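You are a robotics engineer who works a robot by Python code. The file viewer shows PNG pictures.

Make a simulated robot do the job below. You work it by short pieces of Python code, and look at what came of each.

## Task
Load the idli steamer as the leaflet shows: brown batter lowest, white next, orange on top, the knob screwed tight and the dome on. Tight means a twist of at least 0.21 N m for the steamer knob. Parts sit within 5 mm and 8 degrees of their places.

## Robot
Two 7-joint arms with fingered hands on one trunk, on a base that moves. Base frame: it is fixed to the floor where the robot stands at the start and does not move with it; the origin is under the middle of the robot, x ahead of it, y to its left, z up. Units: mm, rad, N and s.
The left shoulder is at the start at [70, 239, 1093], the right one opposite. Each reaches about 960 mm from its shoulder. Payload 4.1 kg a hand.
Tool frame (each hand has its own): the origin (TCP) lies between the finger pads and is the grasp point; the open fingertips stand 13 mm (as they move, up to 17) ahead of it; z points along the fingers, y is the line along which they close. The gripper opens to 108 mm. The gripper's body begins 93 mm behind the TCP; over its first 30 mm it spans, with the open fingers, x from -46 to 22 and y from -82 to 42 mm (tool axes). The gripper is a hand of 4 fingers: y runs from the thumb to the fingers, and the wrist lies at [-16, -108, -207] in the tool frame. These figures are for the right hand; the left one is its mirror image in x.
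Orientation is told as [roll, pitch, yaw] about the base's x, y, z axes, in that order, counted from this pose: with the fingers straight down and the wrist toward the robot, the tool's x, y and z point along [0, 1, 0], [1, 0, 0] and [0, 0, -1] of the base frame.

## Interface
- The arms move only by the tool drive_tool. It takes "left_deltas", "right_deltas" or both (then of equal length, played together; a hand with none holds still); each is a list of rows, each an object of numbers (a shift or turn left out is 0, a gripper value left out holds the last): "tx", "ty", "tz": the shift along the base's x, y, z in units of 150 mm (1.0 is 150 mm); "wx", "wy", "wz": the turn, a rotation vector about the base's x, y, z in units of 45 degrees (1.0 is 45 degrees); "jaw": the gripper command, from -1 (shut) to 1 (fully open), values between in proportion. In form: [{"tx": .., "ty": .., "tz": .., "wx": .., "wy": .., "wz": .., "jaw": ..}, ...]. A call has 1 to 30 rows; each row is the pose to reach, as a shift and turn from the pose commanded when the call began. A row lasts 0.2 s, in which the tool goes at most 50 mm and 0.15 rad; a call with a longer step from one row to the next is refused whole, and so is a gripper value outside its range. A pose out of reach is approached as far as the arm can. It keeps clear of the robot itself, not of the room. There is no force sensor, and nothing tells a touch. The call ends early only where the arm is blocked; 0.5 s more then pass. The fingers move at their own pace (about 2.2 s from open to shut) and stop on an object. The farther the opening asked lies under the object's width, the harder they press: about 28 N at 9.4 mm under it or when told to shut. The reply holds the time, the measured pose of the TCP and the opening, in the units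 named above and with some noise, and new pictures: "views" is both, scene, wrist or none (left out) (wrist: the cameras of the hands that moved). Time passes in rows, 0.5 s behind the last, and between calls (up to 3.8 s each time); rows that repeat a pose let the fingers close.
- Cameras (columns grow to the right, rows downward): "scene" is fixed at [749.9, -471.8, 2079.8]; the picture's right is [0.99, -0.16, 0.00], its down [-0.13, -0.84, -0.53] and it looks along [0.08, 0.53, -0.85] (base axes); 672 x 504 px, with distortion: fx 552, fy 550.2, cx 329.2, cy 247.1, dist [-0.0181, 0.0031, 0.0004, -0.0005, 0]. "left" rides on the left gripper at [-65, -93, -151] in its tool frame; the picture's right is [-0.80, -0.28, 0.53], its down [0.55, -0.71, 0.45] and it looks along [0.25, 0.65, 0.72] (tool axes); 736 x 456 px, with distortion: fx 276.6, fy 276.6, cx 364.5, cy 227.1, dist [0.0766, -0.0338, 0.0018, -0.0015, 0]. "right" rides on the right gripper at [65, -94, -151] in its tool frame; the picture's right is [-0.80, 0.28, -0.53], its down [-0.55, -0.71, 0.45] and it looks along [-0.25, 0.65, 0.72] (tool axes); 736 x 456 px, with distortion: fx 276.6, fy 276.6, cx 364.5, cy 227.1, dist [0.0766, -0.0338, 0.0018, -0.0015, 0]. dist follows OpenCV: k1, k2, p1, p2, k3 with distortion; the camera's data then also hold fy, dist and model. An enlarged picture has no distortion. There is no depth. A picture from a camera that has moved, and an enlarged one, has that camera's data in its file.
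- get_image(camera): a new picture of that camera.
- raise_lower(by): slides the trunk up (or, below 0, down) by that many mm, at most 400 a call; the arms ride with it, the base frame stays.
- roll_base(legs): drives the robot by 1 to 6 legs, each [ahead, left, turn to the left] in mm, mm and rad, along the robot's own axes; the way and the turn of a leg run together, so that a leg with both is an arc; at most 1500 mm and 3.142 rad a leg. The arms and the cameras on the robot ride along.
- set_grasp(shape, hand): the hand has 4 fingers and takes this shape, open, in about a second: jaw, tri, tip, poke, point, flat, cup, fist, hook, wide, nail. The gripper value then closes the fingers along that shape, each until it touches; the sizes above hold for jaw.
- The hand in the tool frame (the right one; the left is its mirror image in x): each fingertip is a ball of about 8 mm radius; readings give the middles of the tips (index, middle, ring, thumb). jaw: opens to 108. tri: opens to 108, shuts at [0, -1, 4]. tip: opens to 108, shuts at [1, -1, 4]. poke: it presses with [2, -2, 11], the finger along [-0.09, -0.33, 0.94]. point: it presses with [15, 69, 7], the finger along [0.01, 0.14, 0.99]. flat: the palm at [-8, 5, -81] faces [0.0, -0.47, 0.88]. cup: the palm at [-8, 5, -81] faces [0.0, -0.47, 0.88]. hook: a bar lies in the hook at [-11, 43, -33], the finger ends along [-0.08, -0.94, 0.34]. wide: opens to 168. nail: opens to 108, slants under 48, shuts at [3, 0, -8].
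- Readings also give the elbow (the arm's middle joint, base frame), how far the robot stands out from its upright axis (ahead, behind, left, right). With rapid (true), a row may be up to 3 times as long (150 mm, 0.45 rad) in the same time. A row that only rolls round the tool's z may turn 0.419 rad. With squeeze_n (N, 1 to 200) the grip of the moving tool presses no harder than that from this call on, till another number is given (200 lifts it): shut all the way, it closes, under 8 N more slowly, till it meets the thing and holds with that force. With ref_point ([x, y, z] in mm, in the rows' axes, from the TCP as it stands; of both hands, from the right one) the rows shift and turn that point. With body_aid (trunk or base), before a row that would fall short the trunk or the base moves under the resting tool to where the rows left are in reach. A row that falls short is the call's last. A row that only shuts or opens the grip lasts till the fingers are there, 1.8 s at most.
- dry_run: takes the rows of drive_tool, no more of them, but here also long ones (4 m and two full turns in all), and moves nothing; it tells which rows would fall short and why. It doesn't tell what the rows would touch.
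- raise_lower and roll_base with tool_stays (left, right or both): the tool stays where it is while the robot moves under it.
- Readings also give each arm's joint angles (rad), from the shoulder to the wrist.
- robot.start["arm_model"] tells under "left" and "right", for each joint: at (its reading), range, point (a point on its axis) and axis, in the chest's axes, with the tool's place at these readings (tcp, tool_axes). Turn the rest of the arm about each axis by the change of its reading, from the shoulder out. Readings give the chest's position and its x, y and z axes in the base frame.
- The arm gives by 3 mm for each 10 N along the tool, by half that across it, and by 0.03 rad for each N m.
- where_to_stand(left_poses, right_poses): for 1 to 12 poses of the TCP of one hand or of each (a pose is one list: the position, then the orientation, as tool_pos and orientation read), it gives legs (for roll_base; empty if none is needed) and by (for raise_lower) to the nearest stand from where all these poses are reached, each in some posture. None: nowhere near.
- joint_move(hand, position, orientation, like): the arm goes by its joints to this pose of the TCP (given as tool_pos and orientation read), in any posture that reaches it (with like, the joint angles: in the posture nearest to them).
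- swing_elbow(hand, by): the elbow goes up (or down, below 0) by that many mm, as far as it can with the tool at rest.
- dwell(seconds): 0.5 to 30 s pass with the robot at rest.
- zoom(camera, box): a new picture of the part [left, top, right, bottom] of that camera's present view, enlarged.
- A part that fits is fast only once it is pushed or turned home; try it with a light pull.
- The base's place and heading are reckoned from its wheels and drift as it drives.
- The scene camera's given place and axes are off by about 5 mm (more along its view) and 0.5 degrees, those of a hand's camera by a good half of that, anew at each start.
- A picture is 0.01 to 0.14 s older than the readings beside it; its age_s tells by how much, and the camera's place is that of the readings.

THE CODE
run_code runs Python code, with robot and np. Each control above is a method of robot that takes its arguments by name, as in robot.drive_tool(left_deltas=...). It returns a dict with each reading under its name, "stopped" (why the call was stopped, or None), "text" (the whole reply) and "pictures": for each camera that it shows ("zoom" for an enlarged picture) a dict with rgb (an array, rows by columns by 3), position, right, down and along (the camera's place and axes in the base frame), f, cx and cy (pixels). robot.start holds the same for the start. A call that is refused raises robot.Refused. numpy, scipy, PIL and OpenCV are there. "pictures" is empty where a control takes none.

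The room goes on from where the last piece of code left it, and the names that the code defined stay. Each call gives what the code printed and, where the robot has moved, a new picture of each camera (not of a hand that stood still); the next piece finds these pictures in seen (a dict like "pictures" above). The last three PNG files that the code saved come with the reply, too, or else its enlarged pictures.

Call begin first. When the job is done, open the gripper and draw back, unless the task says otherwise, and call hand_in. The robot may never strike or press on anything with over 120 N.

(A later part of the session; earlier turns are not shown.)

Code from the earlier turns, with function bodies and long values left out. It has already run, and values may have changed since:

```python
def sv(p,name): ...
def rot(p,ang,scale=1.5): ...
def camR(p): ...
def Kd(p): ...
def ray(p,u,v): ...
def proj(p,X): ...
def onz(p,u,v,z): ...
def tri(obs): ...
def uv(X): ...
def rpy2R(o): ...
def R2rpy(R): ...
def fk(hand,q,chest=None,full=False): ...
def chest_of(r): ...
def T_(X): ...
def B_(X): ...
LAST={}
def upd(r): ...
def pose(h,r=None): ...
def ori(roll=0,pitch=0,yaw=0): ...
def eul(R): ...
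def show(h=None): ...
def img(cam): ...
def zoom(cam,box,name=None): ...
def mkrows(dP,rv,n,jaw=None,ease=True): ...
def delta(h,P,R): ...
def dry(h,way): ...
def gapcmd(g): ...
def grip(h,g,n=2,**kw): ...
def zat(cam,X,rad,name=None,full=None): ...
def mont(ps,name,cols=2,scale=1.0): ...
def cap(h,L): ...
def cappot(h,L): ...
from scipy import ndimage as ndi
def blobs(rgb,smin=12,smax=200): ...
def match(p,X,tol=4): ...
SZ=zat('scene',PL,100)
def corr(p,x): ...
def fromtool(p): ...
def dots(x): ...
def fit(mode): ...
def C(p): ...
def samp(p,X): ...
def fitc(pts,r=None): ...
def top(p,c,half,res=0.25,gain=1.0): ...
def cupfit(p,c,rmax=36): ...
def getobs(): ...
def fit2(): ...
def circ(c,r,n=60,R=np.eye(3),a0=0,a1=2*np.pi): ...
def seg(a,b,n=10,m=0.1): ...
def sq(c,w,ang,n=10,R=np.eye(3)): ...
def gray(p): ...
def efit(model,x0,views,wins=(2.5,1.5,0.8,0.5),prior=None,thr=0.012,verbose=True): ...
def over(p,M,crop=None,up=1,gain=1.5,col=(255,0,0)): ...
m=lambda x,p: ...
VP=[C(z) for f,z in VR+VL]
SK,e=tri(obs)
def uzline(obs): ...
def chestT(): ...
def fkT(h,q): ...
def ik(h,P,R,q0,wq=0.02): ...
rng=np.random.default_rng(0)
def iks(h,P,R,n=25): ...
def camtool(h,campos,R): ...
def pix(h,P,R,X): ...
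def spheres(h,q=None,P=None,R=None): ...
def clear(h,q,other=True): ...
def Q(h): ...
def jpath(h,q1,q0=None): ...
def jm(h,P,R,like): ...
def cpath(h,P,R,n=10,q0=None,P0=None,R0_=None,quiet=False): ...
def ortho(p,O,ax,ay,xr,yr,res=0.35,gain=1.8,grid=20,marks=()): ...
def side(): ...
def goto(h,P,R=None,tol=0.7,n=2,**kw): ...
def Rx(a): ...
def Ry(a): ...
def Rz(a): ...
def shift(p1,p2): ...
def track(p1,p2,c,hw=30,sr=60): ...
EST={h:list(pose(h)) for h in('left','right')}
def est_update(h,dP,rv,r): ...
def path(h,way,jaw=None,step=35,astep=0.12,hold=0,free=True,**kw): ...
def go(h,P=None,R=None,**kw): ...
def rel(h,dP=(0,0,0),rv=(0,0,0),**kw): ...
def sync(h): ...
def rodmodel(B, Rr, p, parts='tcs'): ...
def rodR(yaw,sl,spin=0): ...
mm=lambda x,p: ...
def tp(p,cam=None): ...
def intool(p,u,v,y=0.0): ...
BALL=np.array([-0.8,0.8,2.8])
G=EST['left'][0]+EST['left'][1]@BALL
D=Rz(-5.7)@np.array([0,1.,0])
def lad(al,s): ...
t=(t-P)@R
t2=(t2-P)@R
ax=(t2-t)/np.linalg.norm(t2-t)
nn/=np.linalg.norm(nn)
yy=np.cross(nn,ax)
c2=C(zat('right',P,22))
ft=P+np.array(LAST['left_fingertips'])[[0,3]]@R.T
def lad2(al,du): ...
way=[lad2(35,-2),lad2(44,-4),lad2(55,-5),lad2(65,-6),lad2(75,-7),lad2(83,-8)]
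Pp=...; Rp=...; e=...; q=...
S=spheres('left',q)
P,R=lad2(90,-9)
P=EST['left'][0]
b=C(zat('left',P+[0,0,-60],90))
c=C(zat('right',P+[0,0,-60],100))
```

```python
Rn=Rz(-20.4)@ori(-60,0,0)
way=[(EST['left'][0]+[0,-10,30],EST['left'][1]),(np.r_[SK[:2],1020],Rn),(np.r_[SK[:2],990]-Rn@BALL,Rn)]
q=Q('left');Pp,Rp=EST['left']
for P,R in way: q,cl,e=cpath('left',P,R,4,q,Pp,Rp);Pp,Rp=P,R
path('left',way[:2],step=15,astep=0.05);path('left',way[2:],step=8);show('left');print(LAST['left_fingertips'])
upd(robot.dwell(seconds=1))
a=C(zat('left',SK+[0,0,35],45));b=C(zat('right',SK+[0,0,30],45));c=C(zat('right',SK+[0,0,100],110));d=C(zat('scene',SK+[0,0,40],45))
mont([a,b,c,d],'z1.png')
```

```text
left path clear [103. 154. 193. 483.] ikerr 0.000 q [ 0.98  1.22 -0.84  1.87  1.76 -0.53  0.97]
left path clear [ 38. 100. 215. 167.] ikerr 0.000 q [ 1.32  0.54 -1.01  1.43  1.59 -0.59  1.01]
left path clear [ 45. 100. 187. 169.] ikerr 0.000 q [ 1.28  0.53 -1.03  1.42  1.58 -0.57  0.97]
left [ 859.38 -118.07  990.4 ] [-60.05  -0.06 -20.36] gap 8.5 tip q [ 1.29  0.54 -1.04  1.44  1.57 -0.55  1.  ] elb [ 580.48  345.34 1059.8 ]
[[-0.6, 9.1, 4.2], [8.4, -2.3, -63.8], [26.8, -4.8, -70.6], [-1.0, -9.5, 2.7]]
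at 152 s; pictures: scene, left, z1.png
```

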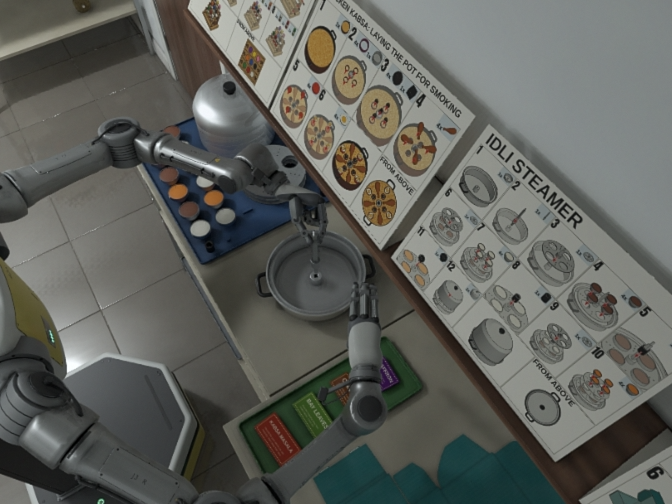

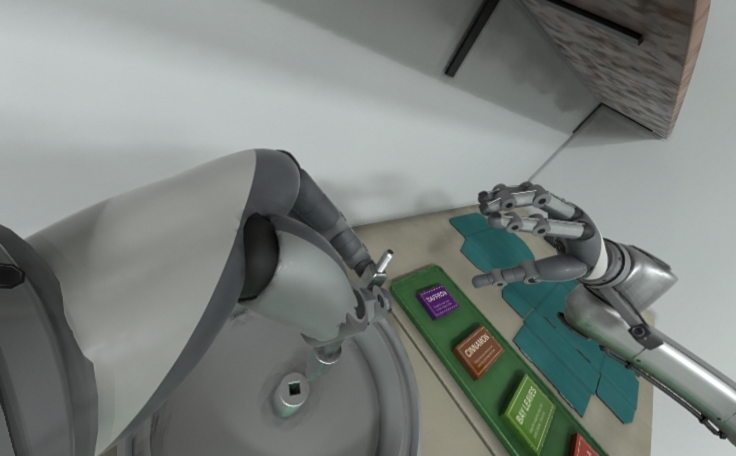

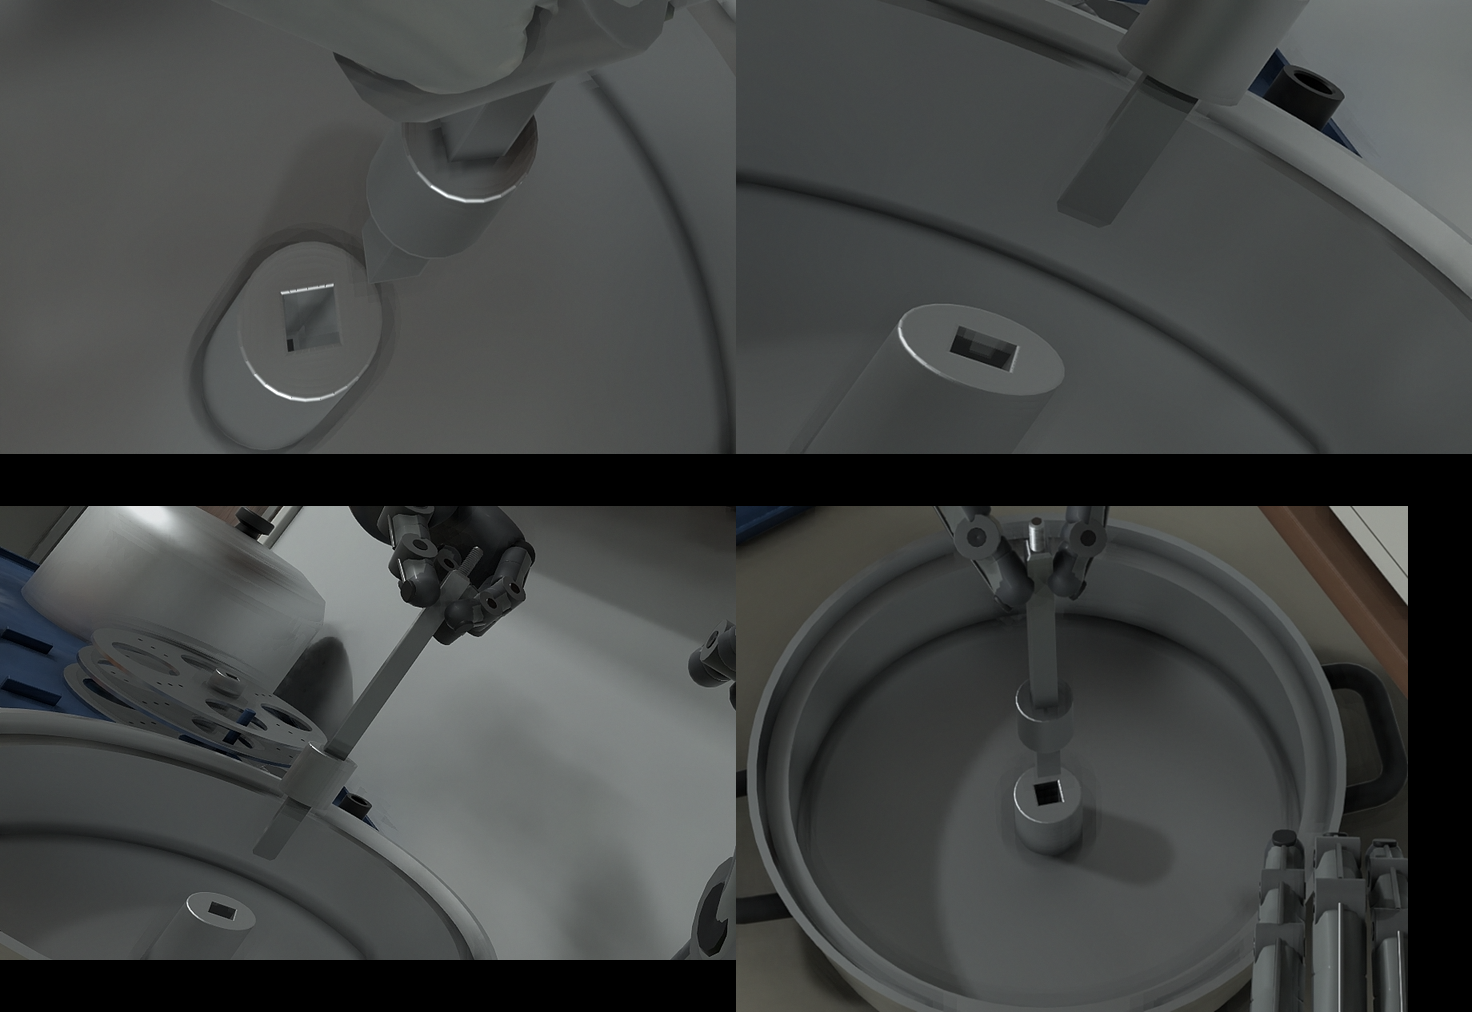

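```python
SANG=np.radians(-20.4)
def anchor(p,M,wins=(3,2,1,0.5),verbose=False):
    """shift the camera sideways so that known edge model M fits"""
    R=camR(p);f=lambda x,pp:np.c_[M[:,:3]+R[:,0]*x[0]+R[:,1]*x[1],M[:,3:]]
    x=efit(f,[0,0],[p],wins=wins,verbose=verbose,thr=0.006)
    q=dict(p);q['position']=p['position']-R[:,0]*x[0]-R[:,1]*x[1];q['shift']=R[:,0]*x[0]+R[:,1]*x[1];return q
def sockM(): return np.vstack([circ(SK,15,40),sq(SK,10.65,SANG)])
A=[anchor(p,sockM(),verbose=True) for p in (a,b,c,d)]
tip,e=tri([(A[2],476,550-506),(A[3],1035-736,521-506),(C(img('left')),390.5,251.5)]);print('stud tip',tip,e)
def rR(x): return Ry(x[4])@Rx(x[3])@Rz(x[5])
def rm(x,p):
    parts={'left':'tc'}.get(p['cam'],'tcs' if p.get('wide') else 'tc')
    return rodmodel(x[:3],rR(x),p,parts)
A[2]['wide']=A[3]['wide']=True
B0,e=tri([(A[1],1086-736,213),(A[0],396,262)]);print(B0,e)
dd=(tip-B0)/np.linalg.norm(tip-B0);print(np.linalg.norm(tip-B0))
x=efit(rm,np.r_[B0,-np.degrees(dd[1]),np.degrees(dd[0]),-20.4],A,wins=(2,1.5,1,0.6),thr=0.005,prior=[2,2,2,1,1,5])
print('tang end - socket',x[:3]-SK)
mont([over(p,np.vstack([rm(x,p),sockM()]),None,1,2.0) for p in A],'z1.png')
```

```text
fit [-0.57  0.92] | med/inl 0.05/98%
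fit [-0.14  1.1 ] | med/inl 0.02/100%
fit [-0.29  0.85] | med/inl 0.06/96%
fit [-0.54  0.06] | med/inl 0.13/88%
stud tip [ 860.14 -115.06 1022.78] [0.37 0.47 0.35]
[ 854.33 -126.57  849.62] [1.2 1.2]
173.63382265871732
fit [ 855.08 -125.73  849.53   -3.73    2.05  -21.87] | med/inl 0.11/77% 0.11/71% 0.13/74% 0.22/65%
tang end - socket [-2.77 -5.29 32.58]
at 152 s; pictures: z1.png
```

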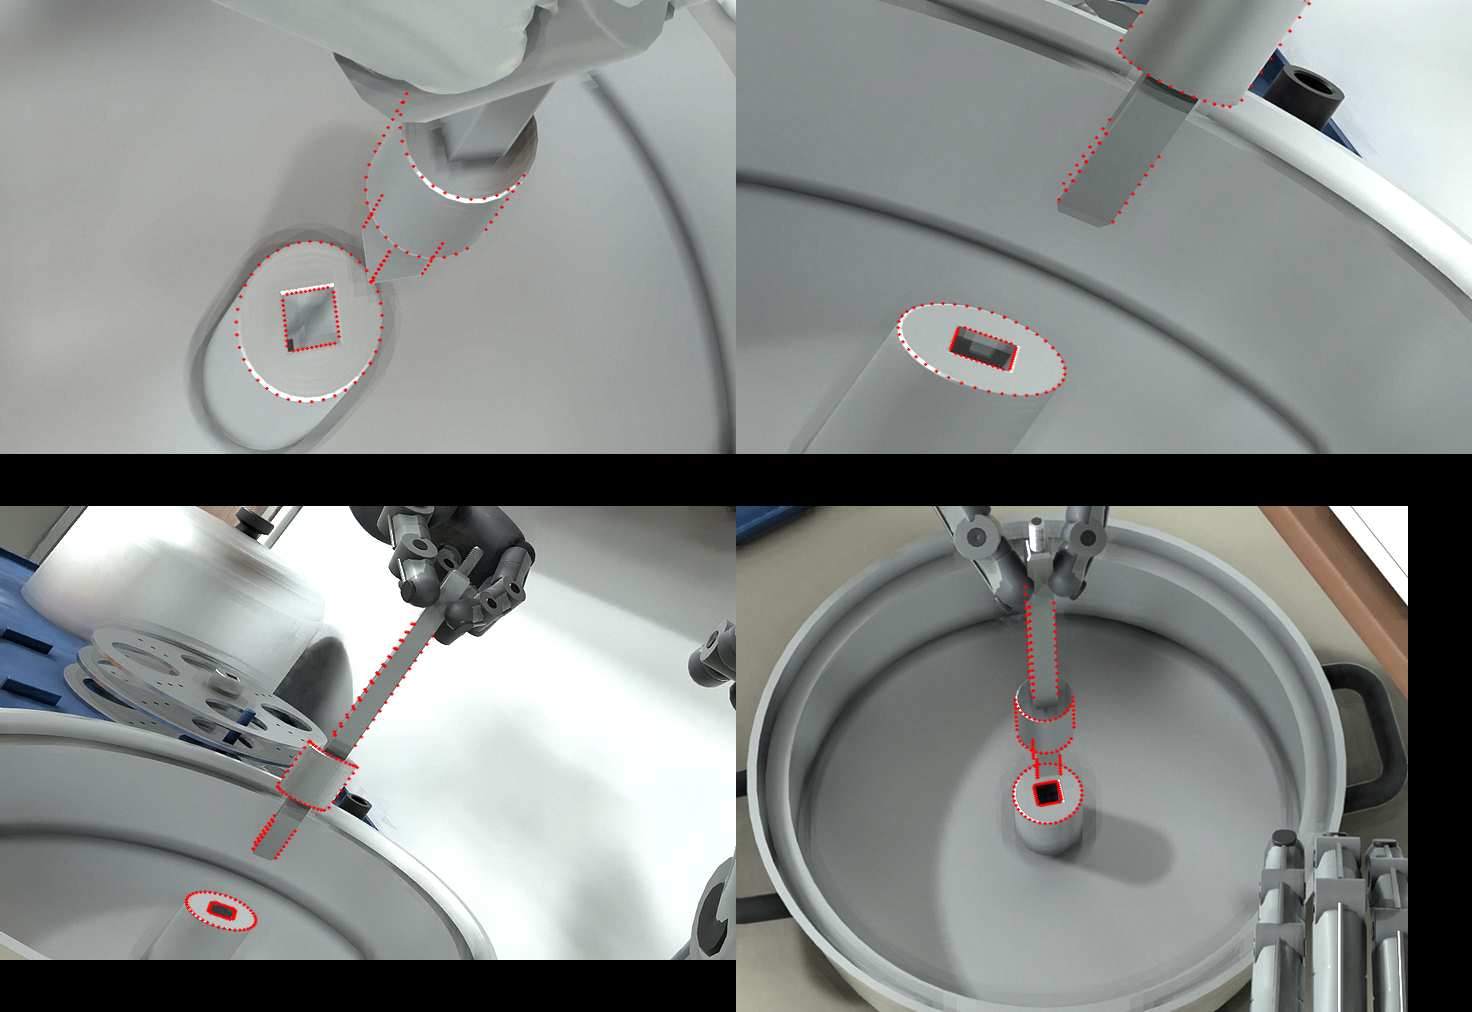

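```python
def carry(h,X0,R0_,X1,R1,**kw):
    """move the hand so that a held thing goes from pose (X0,R0_) to (X1,R1)"""
    P,R=EST[h];D=R1@R0_.T;return go(h,np.array(X1)+D@(P-X0),D@R,**kw)
def rodmeas(x0):
    A=[anchor(C(p),sockM()) for p in (zat('left',SK+[0,0,25],45),zat('right',SK+[0,0,25],45),zat('right',SK+[0,0,80],100),zat('scene',SK+[0,0,40],45))]
    A[2]['wide']=A[3]['wide']=True
    x=efit(rm,x0,A,wins=(2,1.5,1,0.6),thr=0.005,prior=[2,2,2,1,1,5]);print('tang end - socket',x[:3]-SK,x[3:]);return x,A
carry('left',x[:3],rR(x),SK+[0,0,15],Rz(-20.4),step=5,astep=0.02)
rel('left',(0,0,-10),step=3)
x,A=rodmeas(np.r_[SK+[0,0,5],0,0,-20.4])
mont([over(p,np.vstack([rm(x,p),sockM()]),170,1,2.0) for p in A],'z1.png',cols=4)
```

```text
fit [ 857.02 -120.29  821.64    0.6    -0.35  -27.17] | med/inl 0.23/65% 0.30/68% 0.32/64% 0.32/54%
tang end - socket [-0.83  0.15  4.7 ] [  0.6   -0.35 -27.17]
at 154 s; pictures: scene, left, z1.png
```

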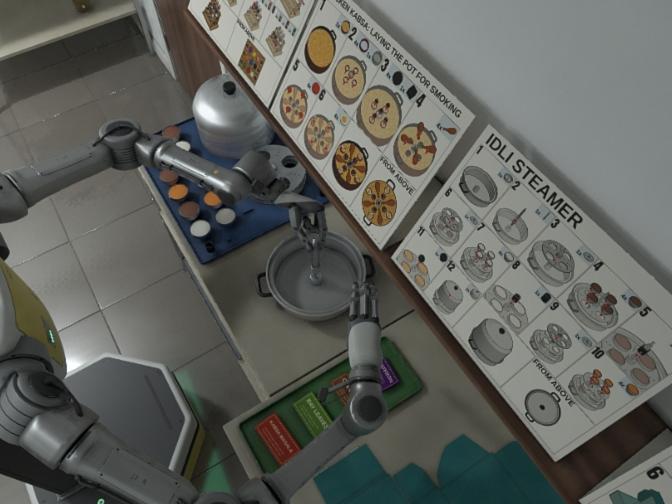

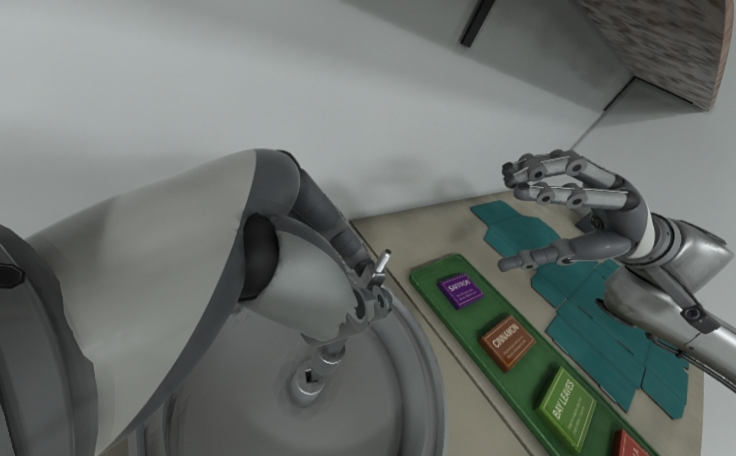

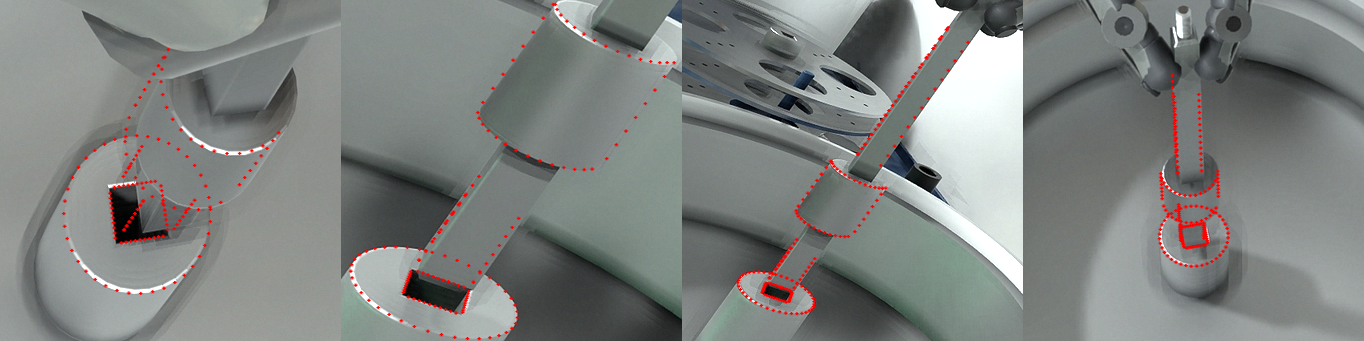

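```python
def grads(p):
    if '_gx' not in p:
        g=gray(p);p['_gx']=ndi.gaussian_filter(np.gradient(g,axis=1).mean(2),0.7);p['_gy']=ndi.gaussian_filter(np.gradient(g,axis=0).mean(2),0.7)
    return p['_gx'],p['_gy']
def score(M,p,cap=0.02):
    a=proj(p,M[:,:3]);t=proj(p,M[:,:3]+0.1*M[:,3:])-a;t/=np.linalg.norm(t,axis=1)[:,None]+1e-12
    gx,gy=grads(p);f=lambda g:ndi.map_coordinates(g,[a[:,1],a[:,0]],order=1,cval=0)
    X,Y=f(gx),f(gy);return np.clip(np.abs(-t[:,1]*X+t[:,0]*Y)-np.abs(t[:,0]*X+t[:,1]*Y),0,cap).mean()/cap
def mfit(model,x0,views,spread,n=14,**kw):
    best=None
    for i in range(n):
        x=efit(model,np.array(x0)+(rng.uniform(-1,1,len(x0))*spread if i else 0),views,verbose=False,**kw)
        s=np.mean([score(model(x,p),p) for p in views])
        if best is None or s>best[0]: best=(s,x)
    kw['wins']=kw['wins'][-2:]
    x=efit(model,best[1],views,**kw);print('score %.2f'%best[0]);return x
B0,e=tri([(A[0],*(proj(A[0],x[:3])[0]+[22,-1])),(A[1],*(proj(A[1],x[:3])[0]+[2,2]))]);print(B0-SK,e)
x=mfit(rm,np.r_[B0,-1,0,-20.4],A,np.array([1,1.5,1,1,0.5,2]),n=8,wins=(1.5,1,0.6),thr=0.005,prior=[2,2,2,1,1,5]);print(x[:3]-SK)
mont([over(p,np.vstack([rm(x,p)]),170,1,2.0) for p in A],'z1.png',cols=4)
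```

```text
[-2.66 -3.45  6.18] [0.45 0.45]
fit [ 855.76 -123.05  821.98   -1.11    0.68  -20.58] | med/inl 0.15/88% 0.11/90% 0.11/70% 0.21/65%
score 0.71
[-2.09 -2.61  5.03]
at 154 s; pictures: z1.png
```

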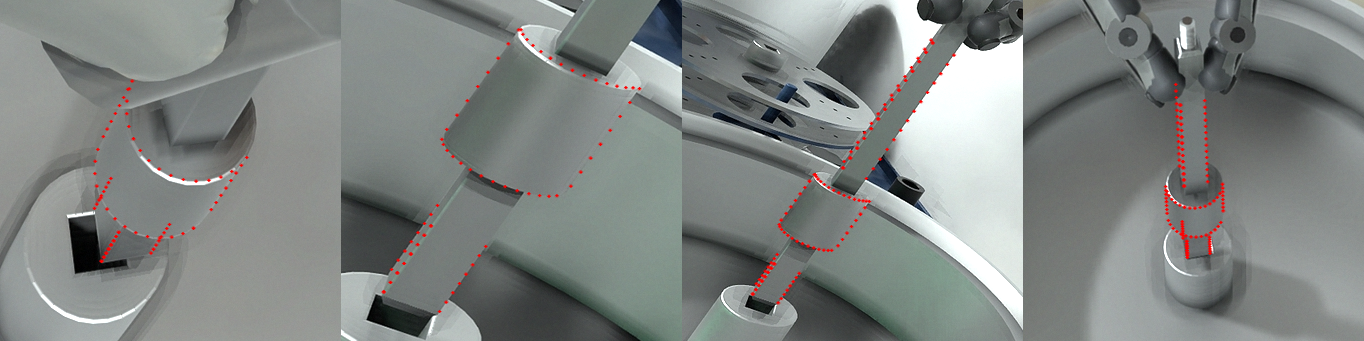

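```python
def rodmeas(x0):
    A=[anchor(C(p),sockM()) for p in (zat('left',SK+[0,0,25],45),zat('right',SK+[0,0,25],45),zat('right',SK+[0,0,80],100),zat('scene',SK+[0,0,40],45))]
    A[2]['wide']=A[3]['wide']=True
    x=mfit(rm,x0,A,np.array([1.5,1.5,1,0.5,0.5,2]),n=8,wins=(1.5,1,0.6),thr=0.005,prior=[2,2,2,1,1,5]);print('tang end - socket',x[:3]-SK,x[3:]);return x,A
carry('left',x[:3],rR(x),SK+[0.3,0.5,3.0],Rz(-20.4),step=2,astep=0.01)
x,A=rodmeas(np.r_[SK+[0,0,3],0,0,-20.4])
mont([over(p,np.vstack([rm(x,p)]),170,1,2.0) for p in A],'z1.png',cols=4)
```

```text
fit [ 858.29 -119.38  819.95    0.02    0.27  -20.14] | med/inl 0.12/77% 0.18/100% 0.16/74% 0.19/72%
score 0.71
tang end - socket [0.45 1.06 3.  ] [  0.02   0.27 -20.14]
at 155 s; pictures: scene, z1.png
```

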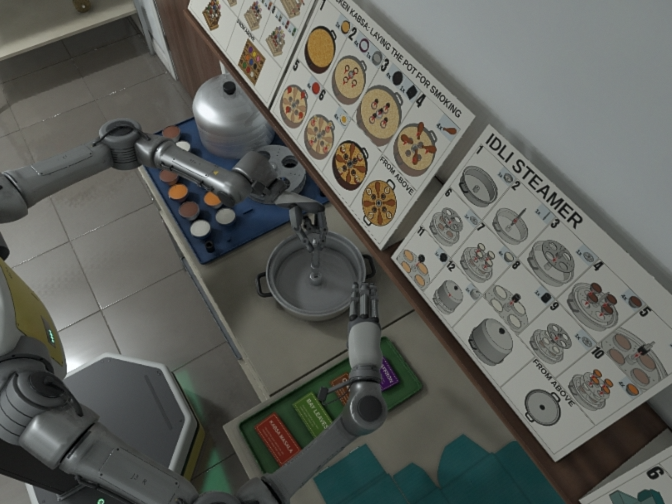

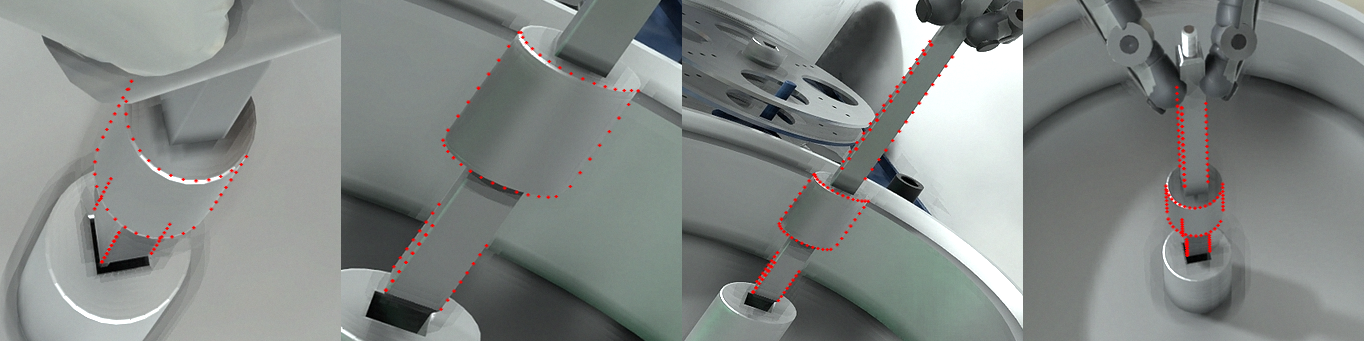

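```python
rel('left',(-0.5,-0.9,-1.5));rel('left',(0,0,-8),step=1.5,free=False);show('left');print(LAST['left_fingertips'])
x,A=rodmeas(np.r_[SK+[0,0,-6.5],0,0,-20.4])
mont([over(p,np.vstack([rm(x,p)]),170,1,2.0) for p in A],'z1.png',cols=4)
```

```text
left [ 856.5  -121.52  951.8 ] [-54.55  -1.03 -18.87] gap 8.7 tip q [ 1.27  0.53 -1.12  1.47  1.37 -0.52  1.13] elb [ 578.33  341.04 1050.8 ]
[[-0.6, 9.1, 4.2], [8.4, -2.3, -63.8], [26.8, -4.8, -70.6], [-1.0, -9.5, 2.7]]
fit [ 858.04 -120.44  811.15    0.75   -0.7   -20.99] | med/inl 0.10/88% 0.15/86% 0.11/77% 0.31/51%
score 0.65
tang end - socket [ 0.19  0.   -5.8 ] [  0.75  -0.7  -20.99]
at 158 s; pictures: scene, left, z1.png
```

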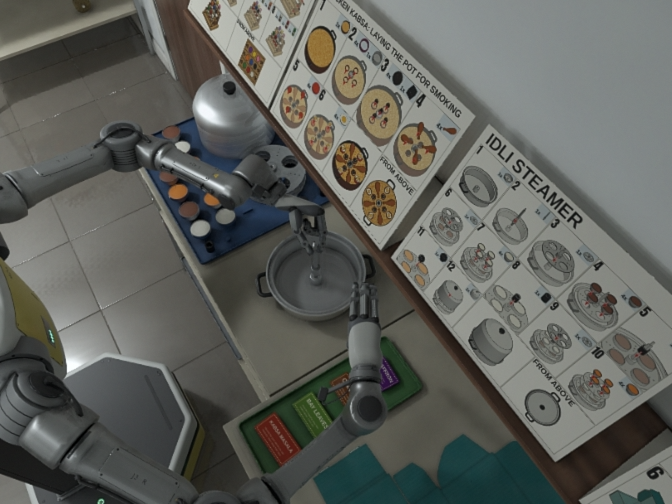

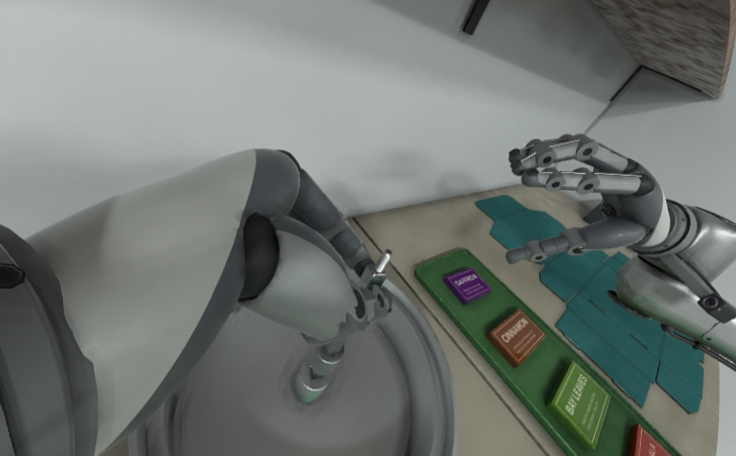

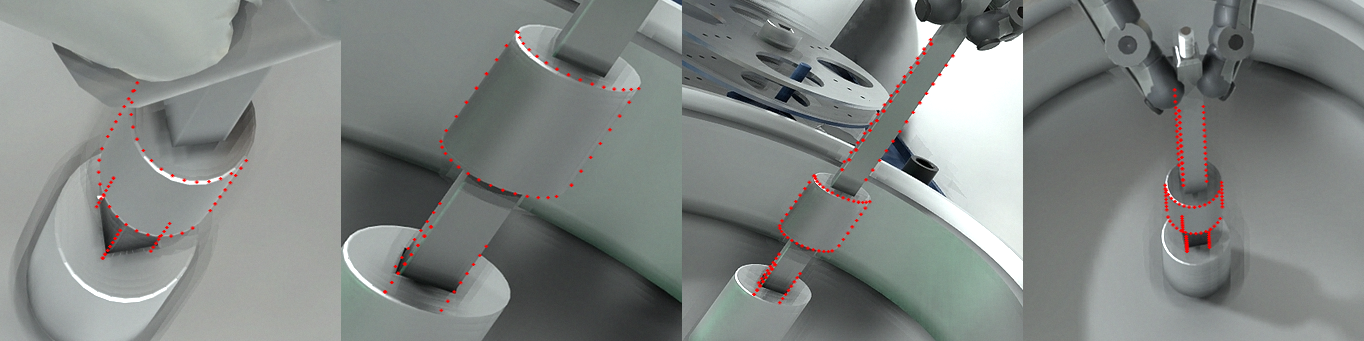

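```python
rel('left',(1.0,1.1,-4),step=2,free=False);rel('left',(0,0,-22),step=2,free=False);show('left');print(LAST['left_fingertips'])
b=C(zat('right',SK+[0,0,15],30));c=C(zat('right',SK+[0,0,80],100));a=C(zat('left',SK+[0,0,25],45))
mont([b,c],'z1.png')
```

```text
left [ 856.92 -121.05  929.  ] [-54.66  -1.15 -18.99] gap 8.9 tip q [ 1.25  0.52 -1.15  1.45  1.38 -0.48  1.1 ] elb [ 578.51  342.48 1039.2 ]
[[-1.6, 9.7, 4.1], [8.4, -2.3, -63.8], [26.8, -4.8, -70.6], [-1.0, -9.5, 2.7]]
at 162 s; pictures: scene, left, z1.png
```

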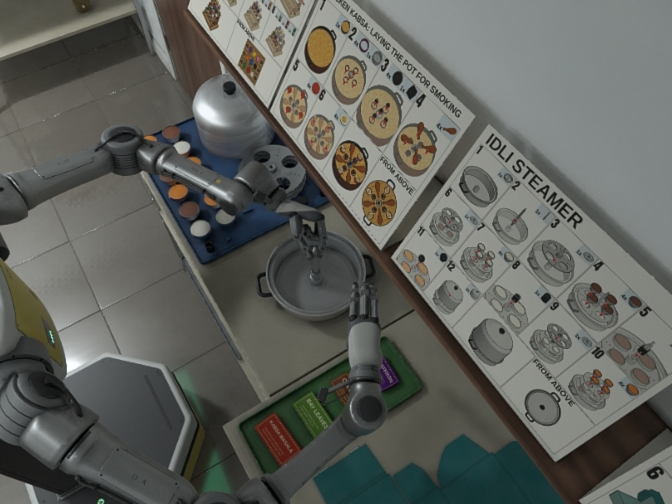

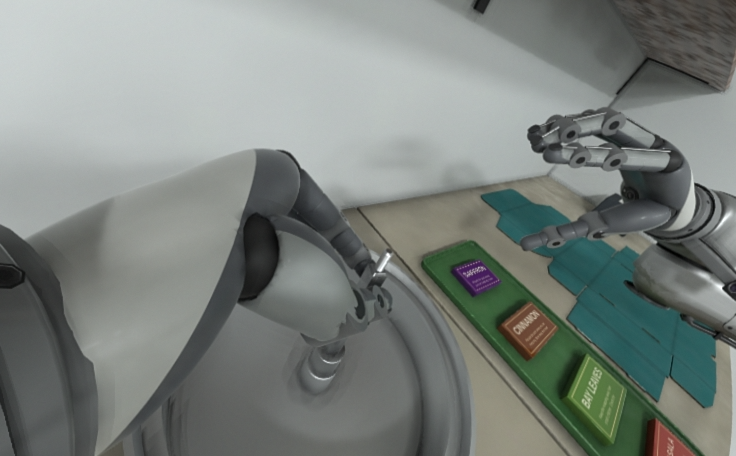

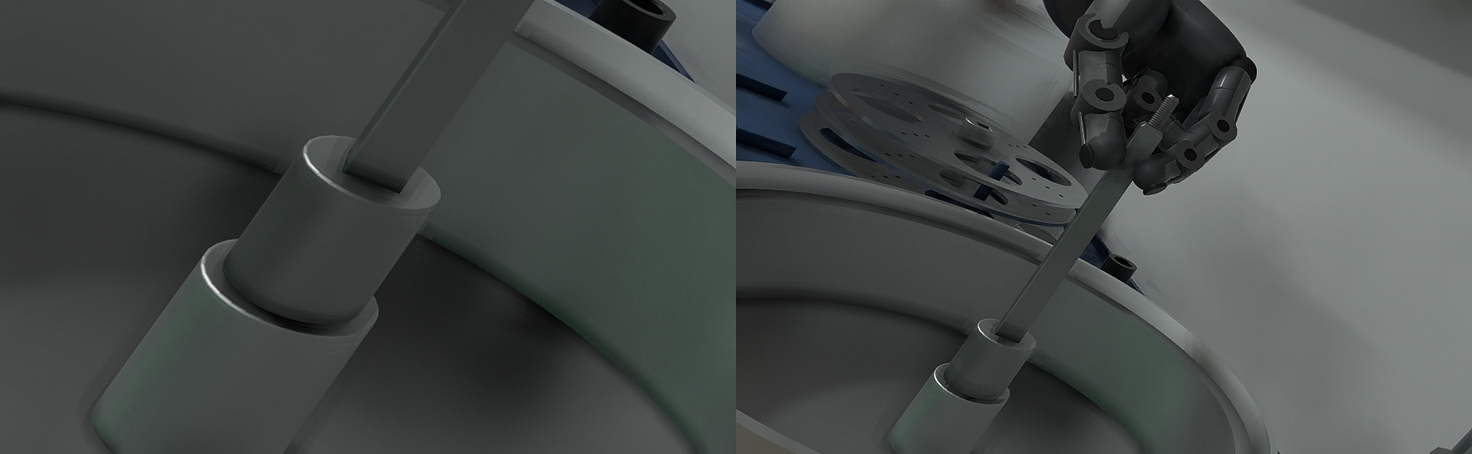

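```python
def seat():
    b=C(zat('right',SK+[0,0,15],30))
    a0=np.arctan2(*(b['position']-SK)[[1,0]])
    M=np.vstack([circ(SK,15,40,a0=a0-1.9,a1=a0+1.9)])
    b=anchor(b,M,wins=(2,1,0.5))
    f=lambda x,p:np.vstack([circ(SK+[x[0]*-np.sin(a0),x[0]*np.cos(a0),x[1]],12,40,a0=a0-2.2,a1=a0+2.2)])
    x=efit(f,[0,25],[b],wins=(2,1,0.5),thr=0.005);return x,over(b,np.vstack([M,f(x,b),circ(SK,12,30,a0=a0-1.5,a1=a0+1.5)]),170,1,2.0)
x,i1=seat()
rel('left',(0,0,-4),step=1,free=False);show('left');print(LAST['left_fingertips'])
x,i2=seat()
rel('left',(0,0,9),step=1.5,free=False);show('left');print(LAST['left_fingertips'])
x,i3=seat()
mont([i1,i2,i3],'z1.png',cols=3,scale=1.3)
```

```text
fit [-0.11 23.64] | med/inl 0.06/100%
left [ 858.46 -121.27  927.8 ] [-55.    -1.32 -19.05] gap 8.8 tip q [ 1.25  0.52 -1.15  1.44  1.39 -0.48  1.08] elb [ 578.17  341.43 1040.5 ]
[[-1.3, 10.3, 3.8], [8.4, -2.3, -63.8], [26.8, -4.8, -70.6], [-1.0, -9.5, 2.7]]
fit [ 0.32 23.6 ] | med/inl 0.09/97%
left [ 856.97 -119.66  931.  ] [-54.72  -1.09 -18.82] gap 8.5 tip q [ 1.25  0.52 -1.14  1.45  1.38 -0.49  1.1 ] elb [ 576.01  342.24 1039.6 ]
[[-1.3, 10.3, 3.8], [8.4, -2.3, -63.8], [26.8, -4.8, -70.6], [-1.0, -9.5, 2.7]]
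fit [-0.23 26.16] | med/inl 0.11/97%
at 165 s; pictures: scene, left, z1.png
```

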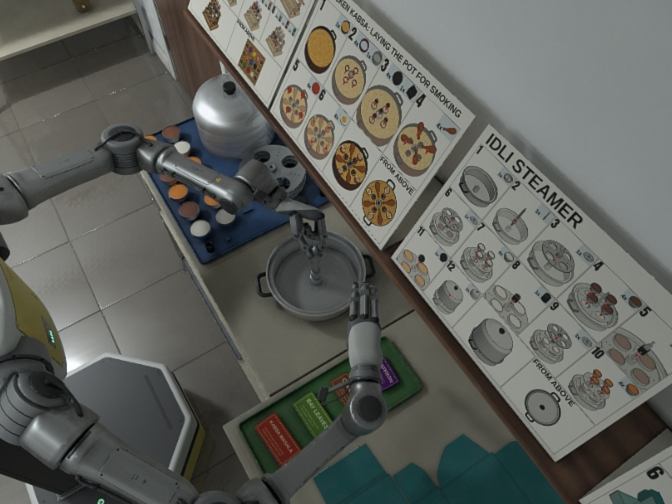

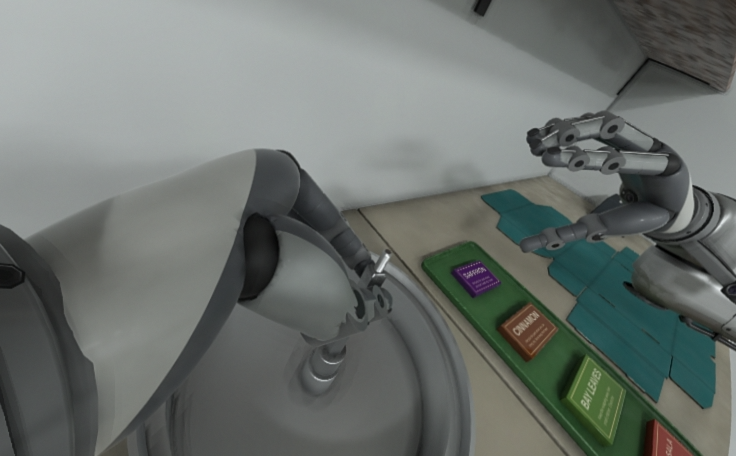

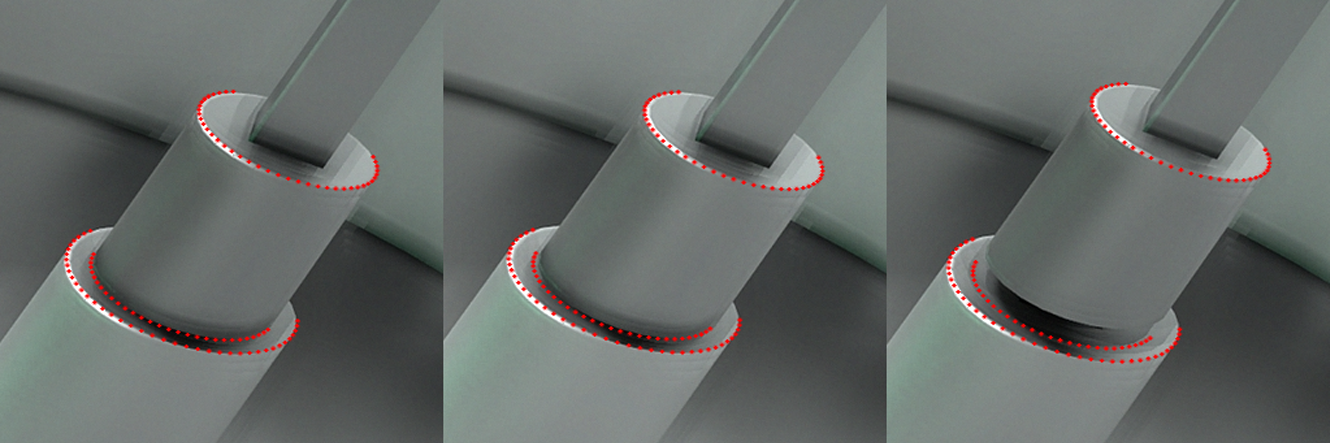

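```python
rel('left',(0,0,-4),step=1,free=False)
grip('left',40)
sync('left');P,R=EST['left'];rel('left',-R[:,2]*60+[0,0,15],step=12)
x,i1=seat()
go('left',(780,60,1010),ori(-25,0,0),step=25);show('left')
a=C(zat('right',SK+[0,0,120],30));b=C(zat('left',SK+[0,0,120],30));c=C(zat('scene',SK+[0,0,120],30))
mont([i1,a,b,c],'z1.png')
```

```text
fit [ 0.3  23.65] | med/inl 0.07/100%
left [ 779.08   61.8  1011.3 ] [-24.69   0.     0.32] gap 40.3 tip q [ 1.44  0.99 -1.23  2.09  1.02 -1.11  1.71] elb [ 527.06  470.57 1159.6 ]
at 171 s; pictures: scene, left, z1.png
```

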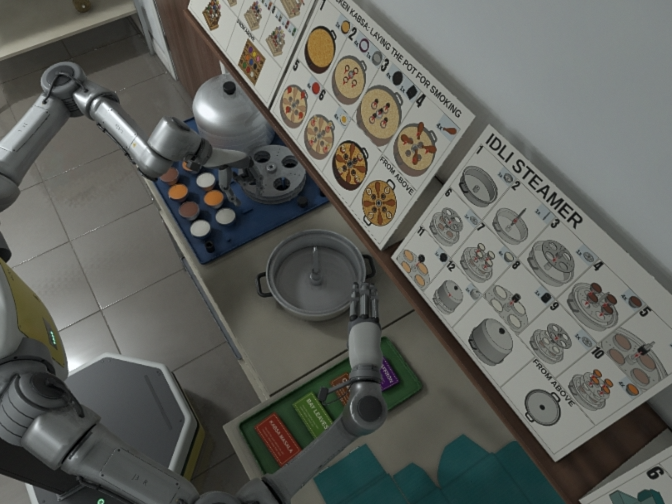

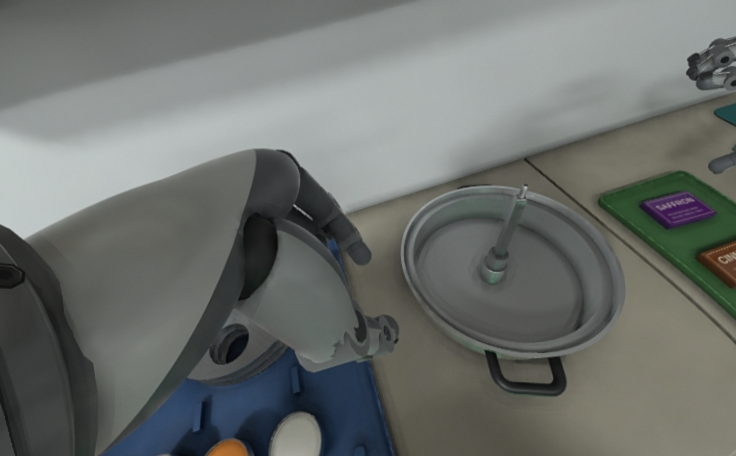

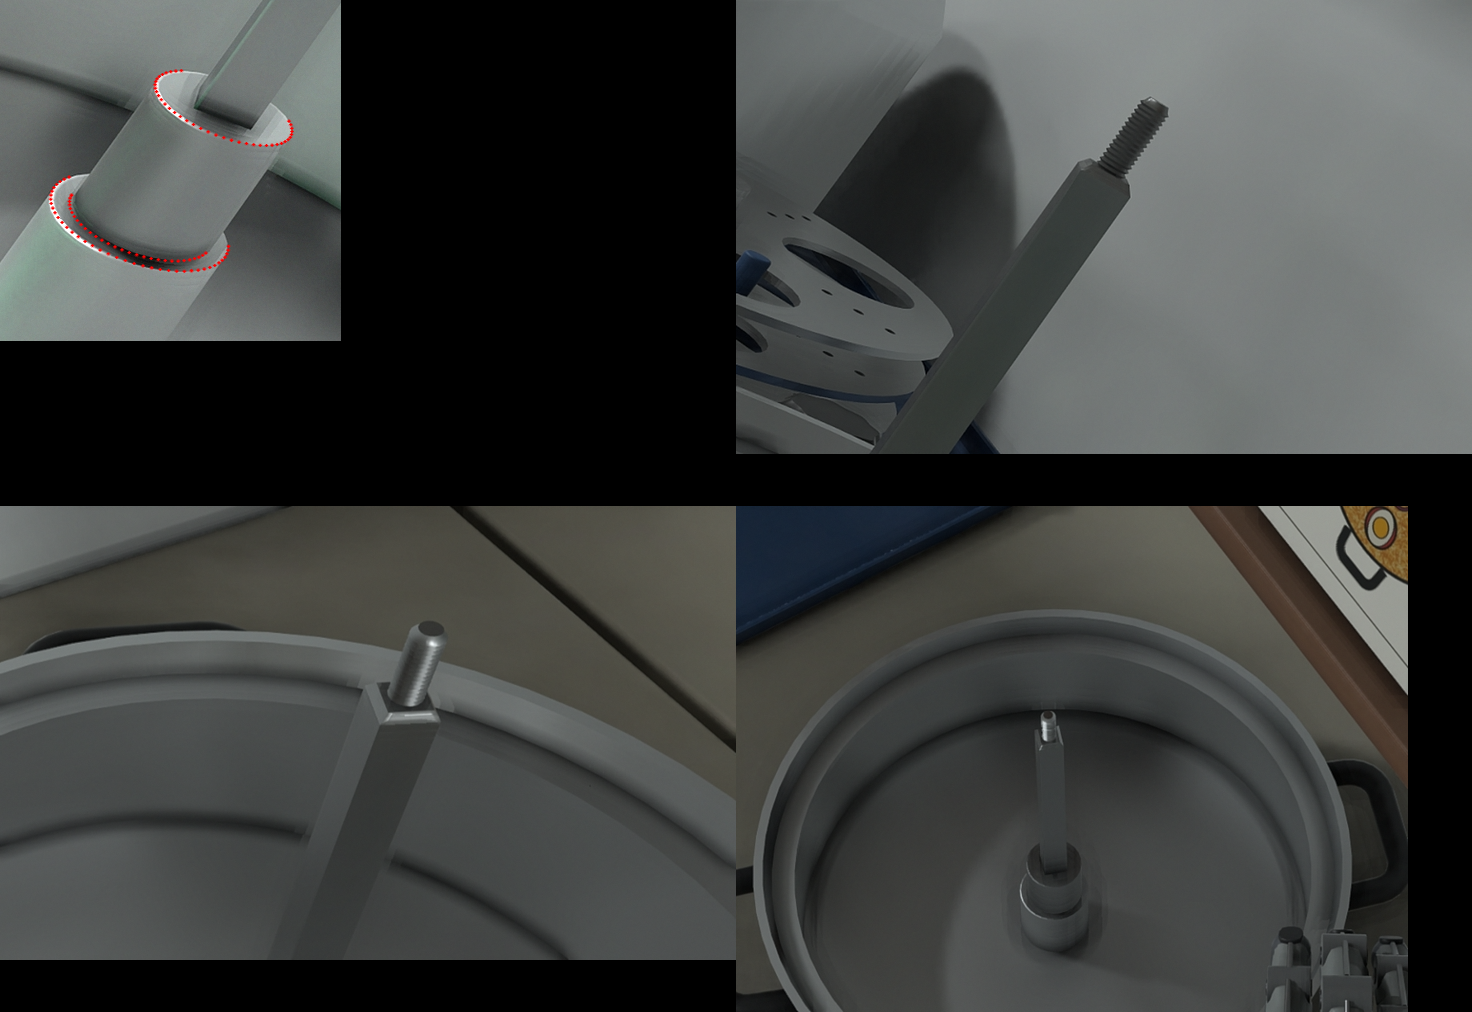

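```python
TIP,e=tri([(a,1157-736,103),(b,431,629-506),(c,1048-736,716-506)]);print('stud tip',TIP,e,TIP-SK)
def plM(c,R,d=(100,58,23),parts='ohd'):
    c=np.array(c);out=[]
    if 'o' in parts: out.append(circ(c,d[0],80,R))
    for k in range(4):
        a=k*np.pi/2
        if 'h' in parts: out.append(circ(c+R@[d[1]*np.cos(a),d[1]*np.sin(a),0],d[2],24,R))
        if 'd' in parts:
            for r in(58,71,84): out.append(circ(c+R@[r*np.cos(a+np.pi/4),r*np.sin(a+np.pi/4),0],2.0,8,R))
    if 'b' in parts: out.append(circ(c+R@[0,0,14],14,24,R))
    return np.vstack(out)
c0=np.array([932.47,250.4,823.0]);Rp=Rz(0.3)
V_=[anchor(p,plM(c0,Rp,parts='d'),wins=(1.5,1,0.5)) for p in (VP[0],VP[2],VP[6],VP[10],C(SZ))]
PD=efit(lambda x,p:plM(c0,Rp,x,'oh'),[100,58,24],V_,wins=(4,2,1,0.5))
for yaw in (20,35,50):
    Rk=Rz(yaw)@ori(-28,0,0);Rl=Rz(yaw-20.7)@ori(-28,0,0)
    q,cl,e=cpath('left',(932.5,250.4,836),Rk,6);S=spheres('left',q)
    print('  dome clear',(np.hypot(np.maximum(np.hypot(S[:,0]-933.7,S[:,1]-478.4)-123,0),np.maximum(S[:,2]-945,0))-S[:,3]).min())
    q,cl,e=cpath('left',(858,-120,985),Rl,6,q,(932.5,250.4,836),Rk)
    q,cl,e=cpath('left',(858,-120,855),Rl,3,q,(858,-120,985),Rl)
mont([over(V_[2],plM(c0,Rp,PD))],'z1.png',cols=1)
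```

```text
stud tip [ 857.95 -120.85  961.  ] [0.4  0.37 0.05] [  0.11  -0.41 144.05]
fit [98.89 60.94 25.22] | med/inl 0.11/95% 0.10/98% 0.10/97% 0.11/93% 0.13/92%
left path clear [102.  51.  53. 386.] ikerr 0.000 q [ 1.13  0.97 -1.29  1.55  0.81 -0.74  1.66]
  dome clear 9.881115054736625
left path clear [ 58.  61.  78. 174.] ikerr 0.000 q [ 1.52  0.49 -1.28  1.55  0.96 -1.03  1.68]
left path clear [ 78. 112.  72. 178.] ikerr 0.000 q [ 1.33  0.42 -1.36  1.49  0.73 -0.91  1.75]
left path clear [104.  64.  53. 386.] ikerr 0.000 q [ 1.12  0.93 -1.29  1.59  0.63 -0.97  1.99]
  dome clear 18.234614105658466
left path clear [ 82.  73.  78. 174.] ikerr 0.000 q [ 1.52  0.44 -1.27  1.57  0.82 -1.25  1.97]
left path clear [ 99. 121.  72. 160.] ikerr 0.000 q [ 1.34  0.37 -1.38  1.5   0.61 -1.12  2.04]
left path clear [105.  78.  53. 386.] ikerr 0.000 q [ 1.15  0.87 -1.31  1.59  0.58 -1.2   2.24]
  dome clear 12.629307914269873
left path clear [ 79.  87.  78. 160.] ikerr 0.000 q [ 1.54  0.36 -1.27  1.54  0.77 -1.46  2.2 ]
left path clear [105. 133.  72. 136.] ikerr 0.000 q [ 1.37  0.3  -1.4   1.48  0.59 -1.33  2.28]
at 171 s; pictures: z1.png
```

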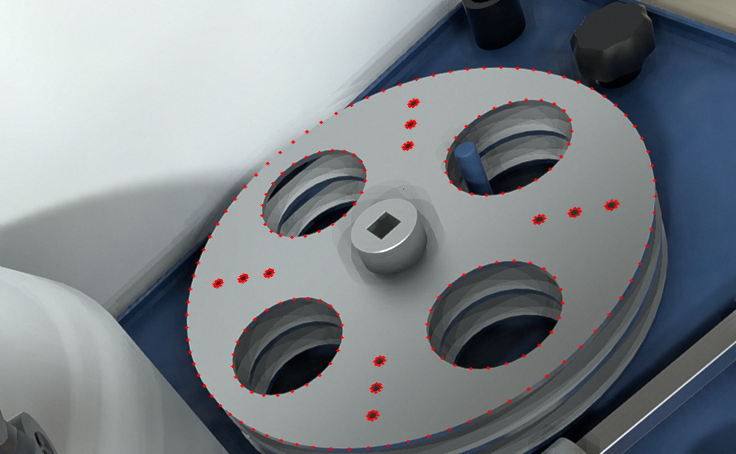

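```python
PD=(99,61,25.2)
def xR(x): return Ry(x[4])@Rx(x[3])@Rz(x[5])
def platefit(views,x0,prior,wins=(3,2,1,0.5),n=1,spread=None,parts='ohd',verbose=True):
    f=lambda x,p:plM(x[:3],xR(x),PD,parts)
    if n>1: return mfit(f,x0,views,spread,n=n,wins=wins,prior=prior)
    return efit(f,x0,views,wins=wins,prior=prior,verbose=verbose)
BALL=np.array([0.1,-0.8,3.6])
Rk=Rz(35)@ori(-28,0,0);H=np.array([932.5,250.4,832.5])
grip('left',42)
go('left',H+[-30,-20,110],Rk,step=30);go('left',H+[0,0,30]-Rk@BALL,Rk,step=15);show('left');print(LAST['left_fingertips'])
a=C(zat('left',c0,100));b=C(zat('scene',c0,100))
x=platefit([a],np.r_[c0,0,0,0.3],[5,5,3,0.2,0.2,3]);x2_=platefit([b],np.r_[c0,0,0,0.3],[5,5,0.1,0.1,0.1,3])
mont([over(a,plM(x[:3],xR(x),PD,'ohdb')),over(b,plM(x2_[:3],xR(x2_),PD))],'z1.png')
```

```text
left [934.52 251.66 864.5 ] [-28.02   0.4   34.93] gap 42.2 tip q [ 1.2   0.97 -1.32  1.64  0.71 -0.99  1.99] elb [ 511.52  492.81 1076.  ]
[[0.0, 29.0, 4.0], [9.3, -3.9, -50.9], [27.2, -6.5, -60.4], [1.7, -29.1, 3.2]]
fit [933.18 250.16 822.93   0.16  -0.3   -0.76] | med/inl 0.10/66%
fit [932.92 250.91 822.99  -0.03   0.04  -0.9 ] | med/inl 0.13/85%
at 176 s; pictures: scene, left, z1.png
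```

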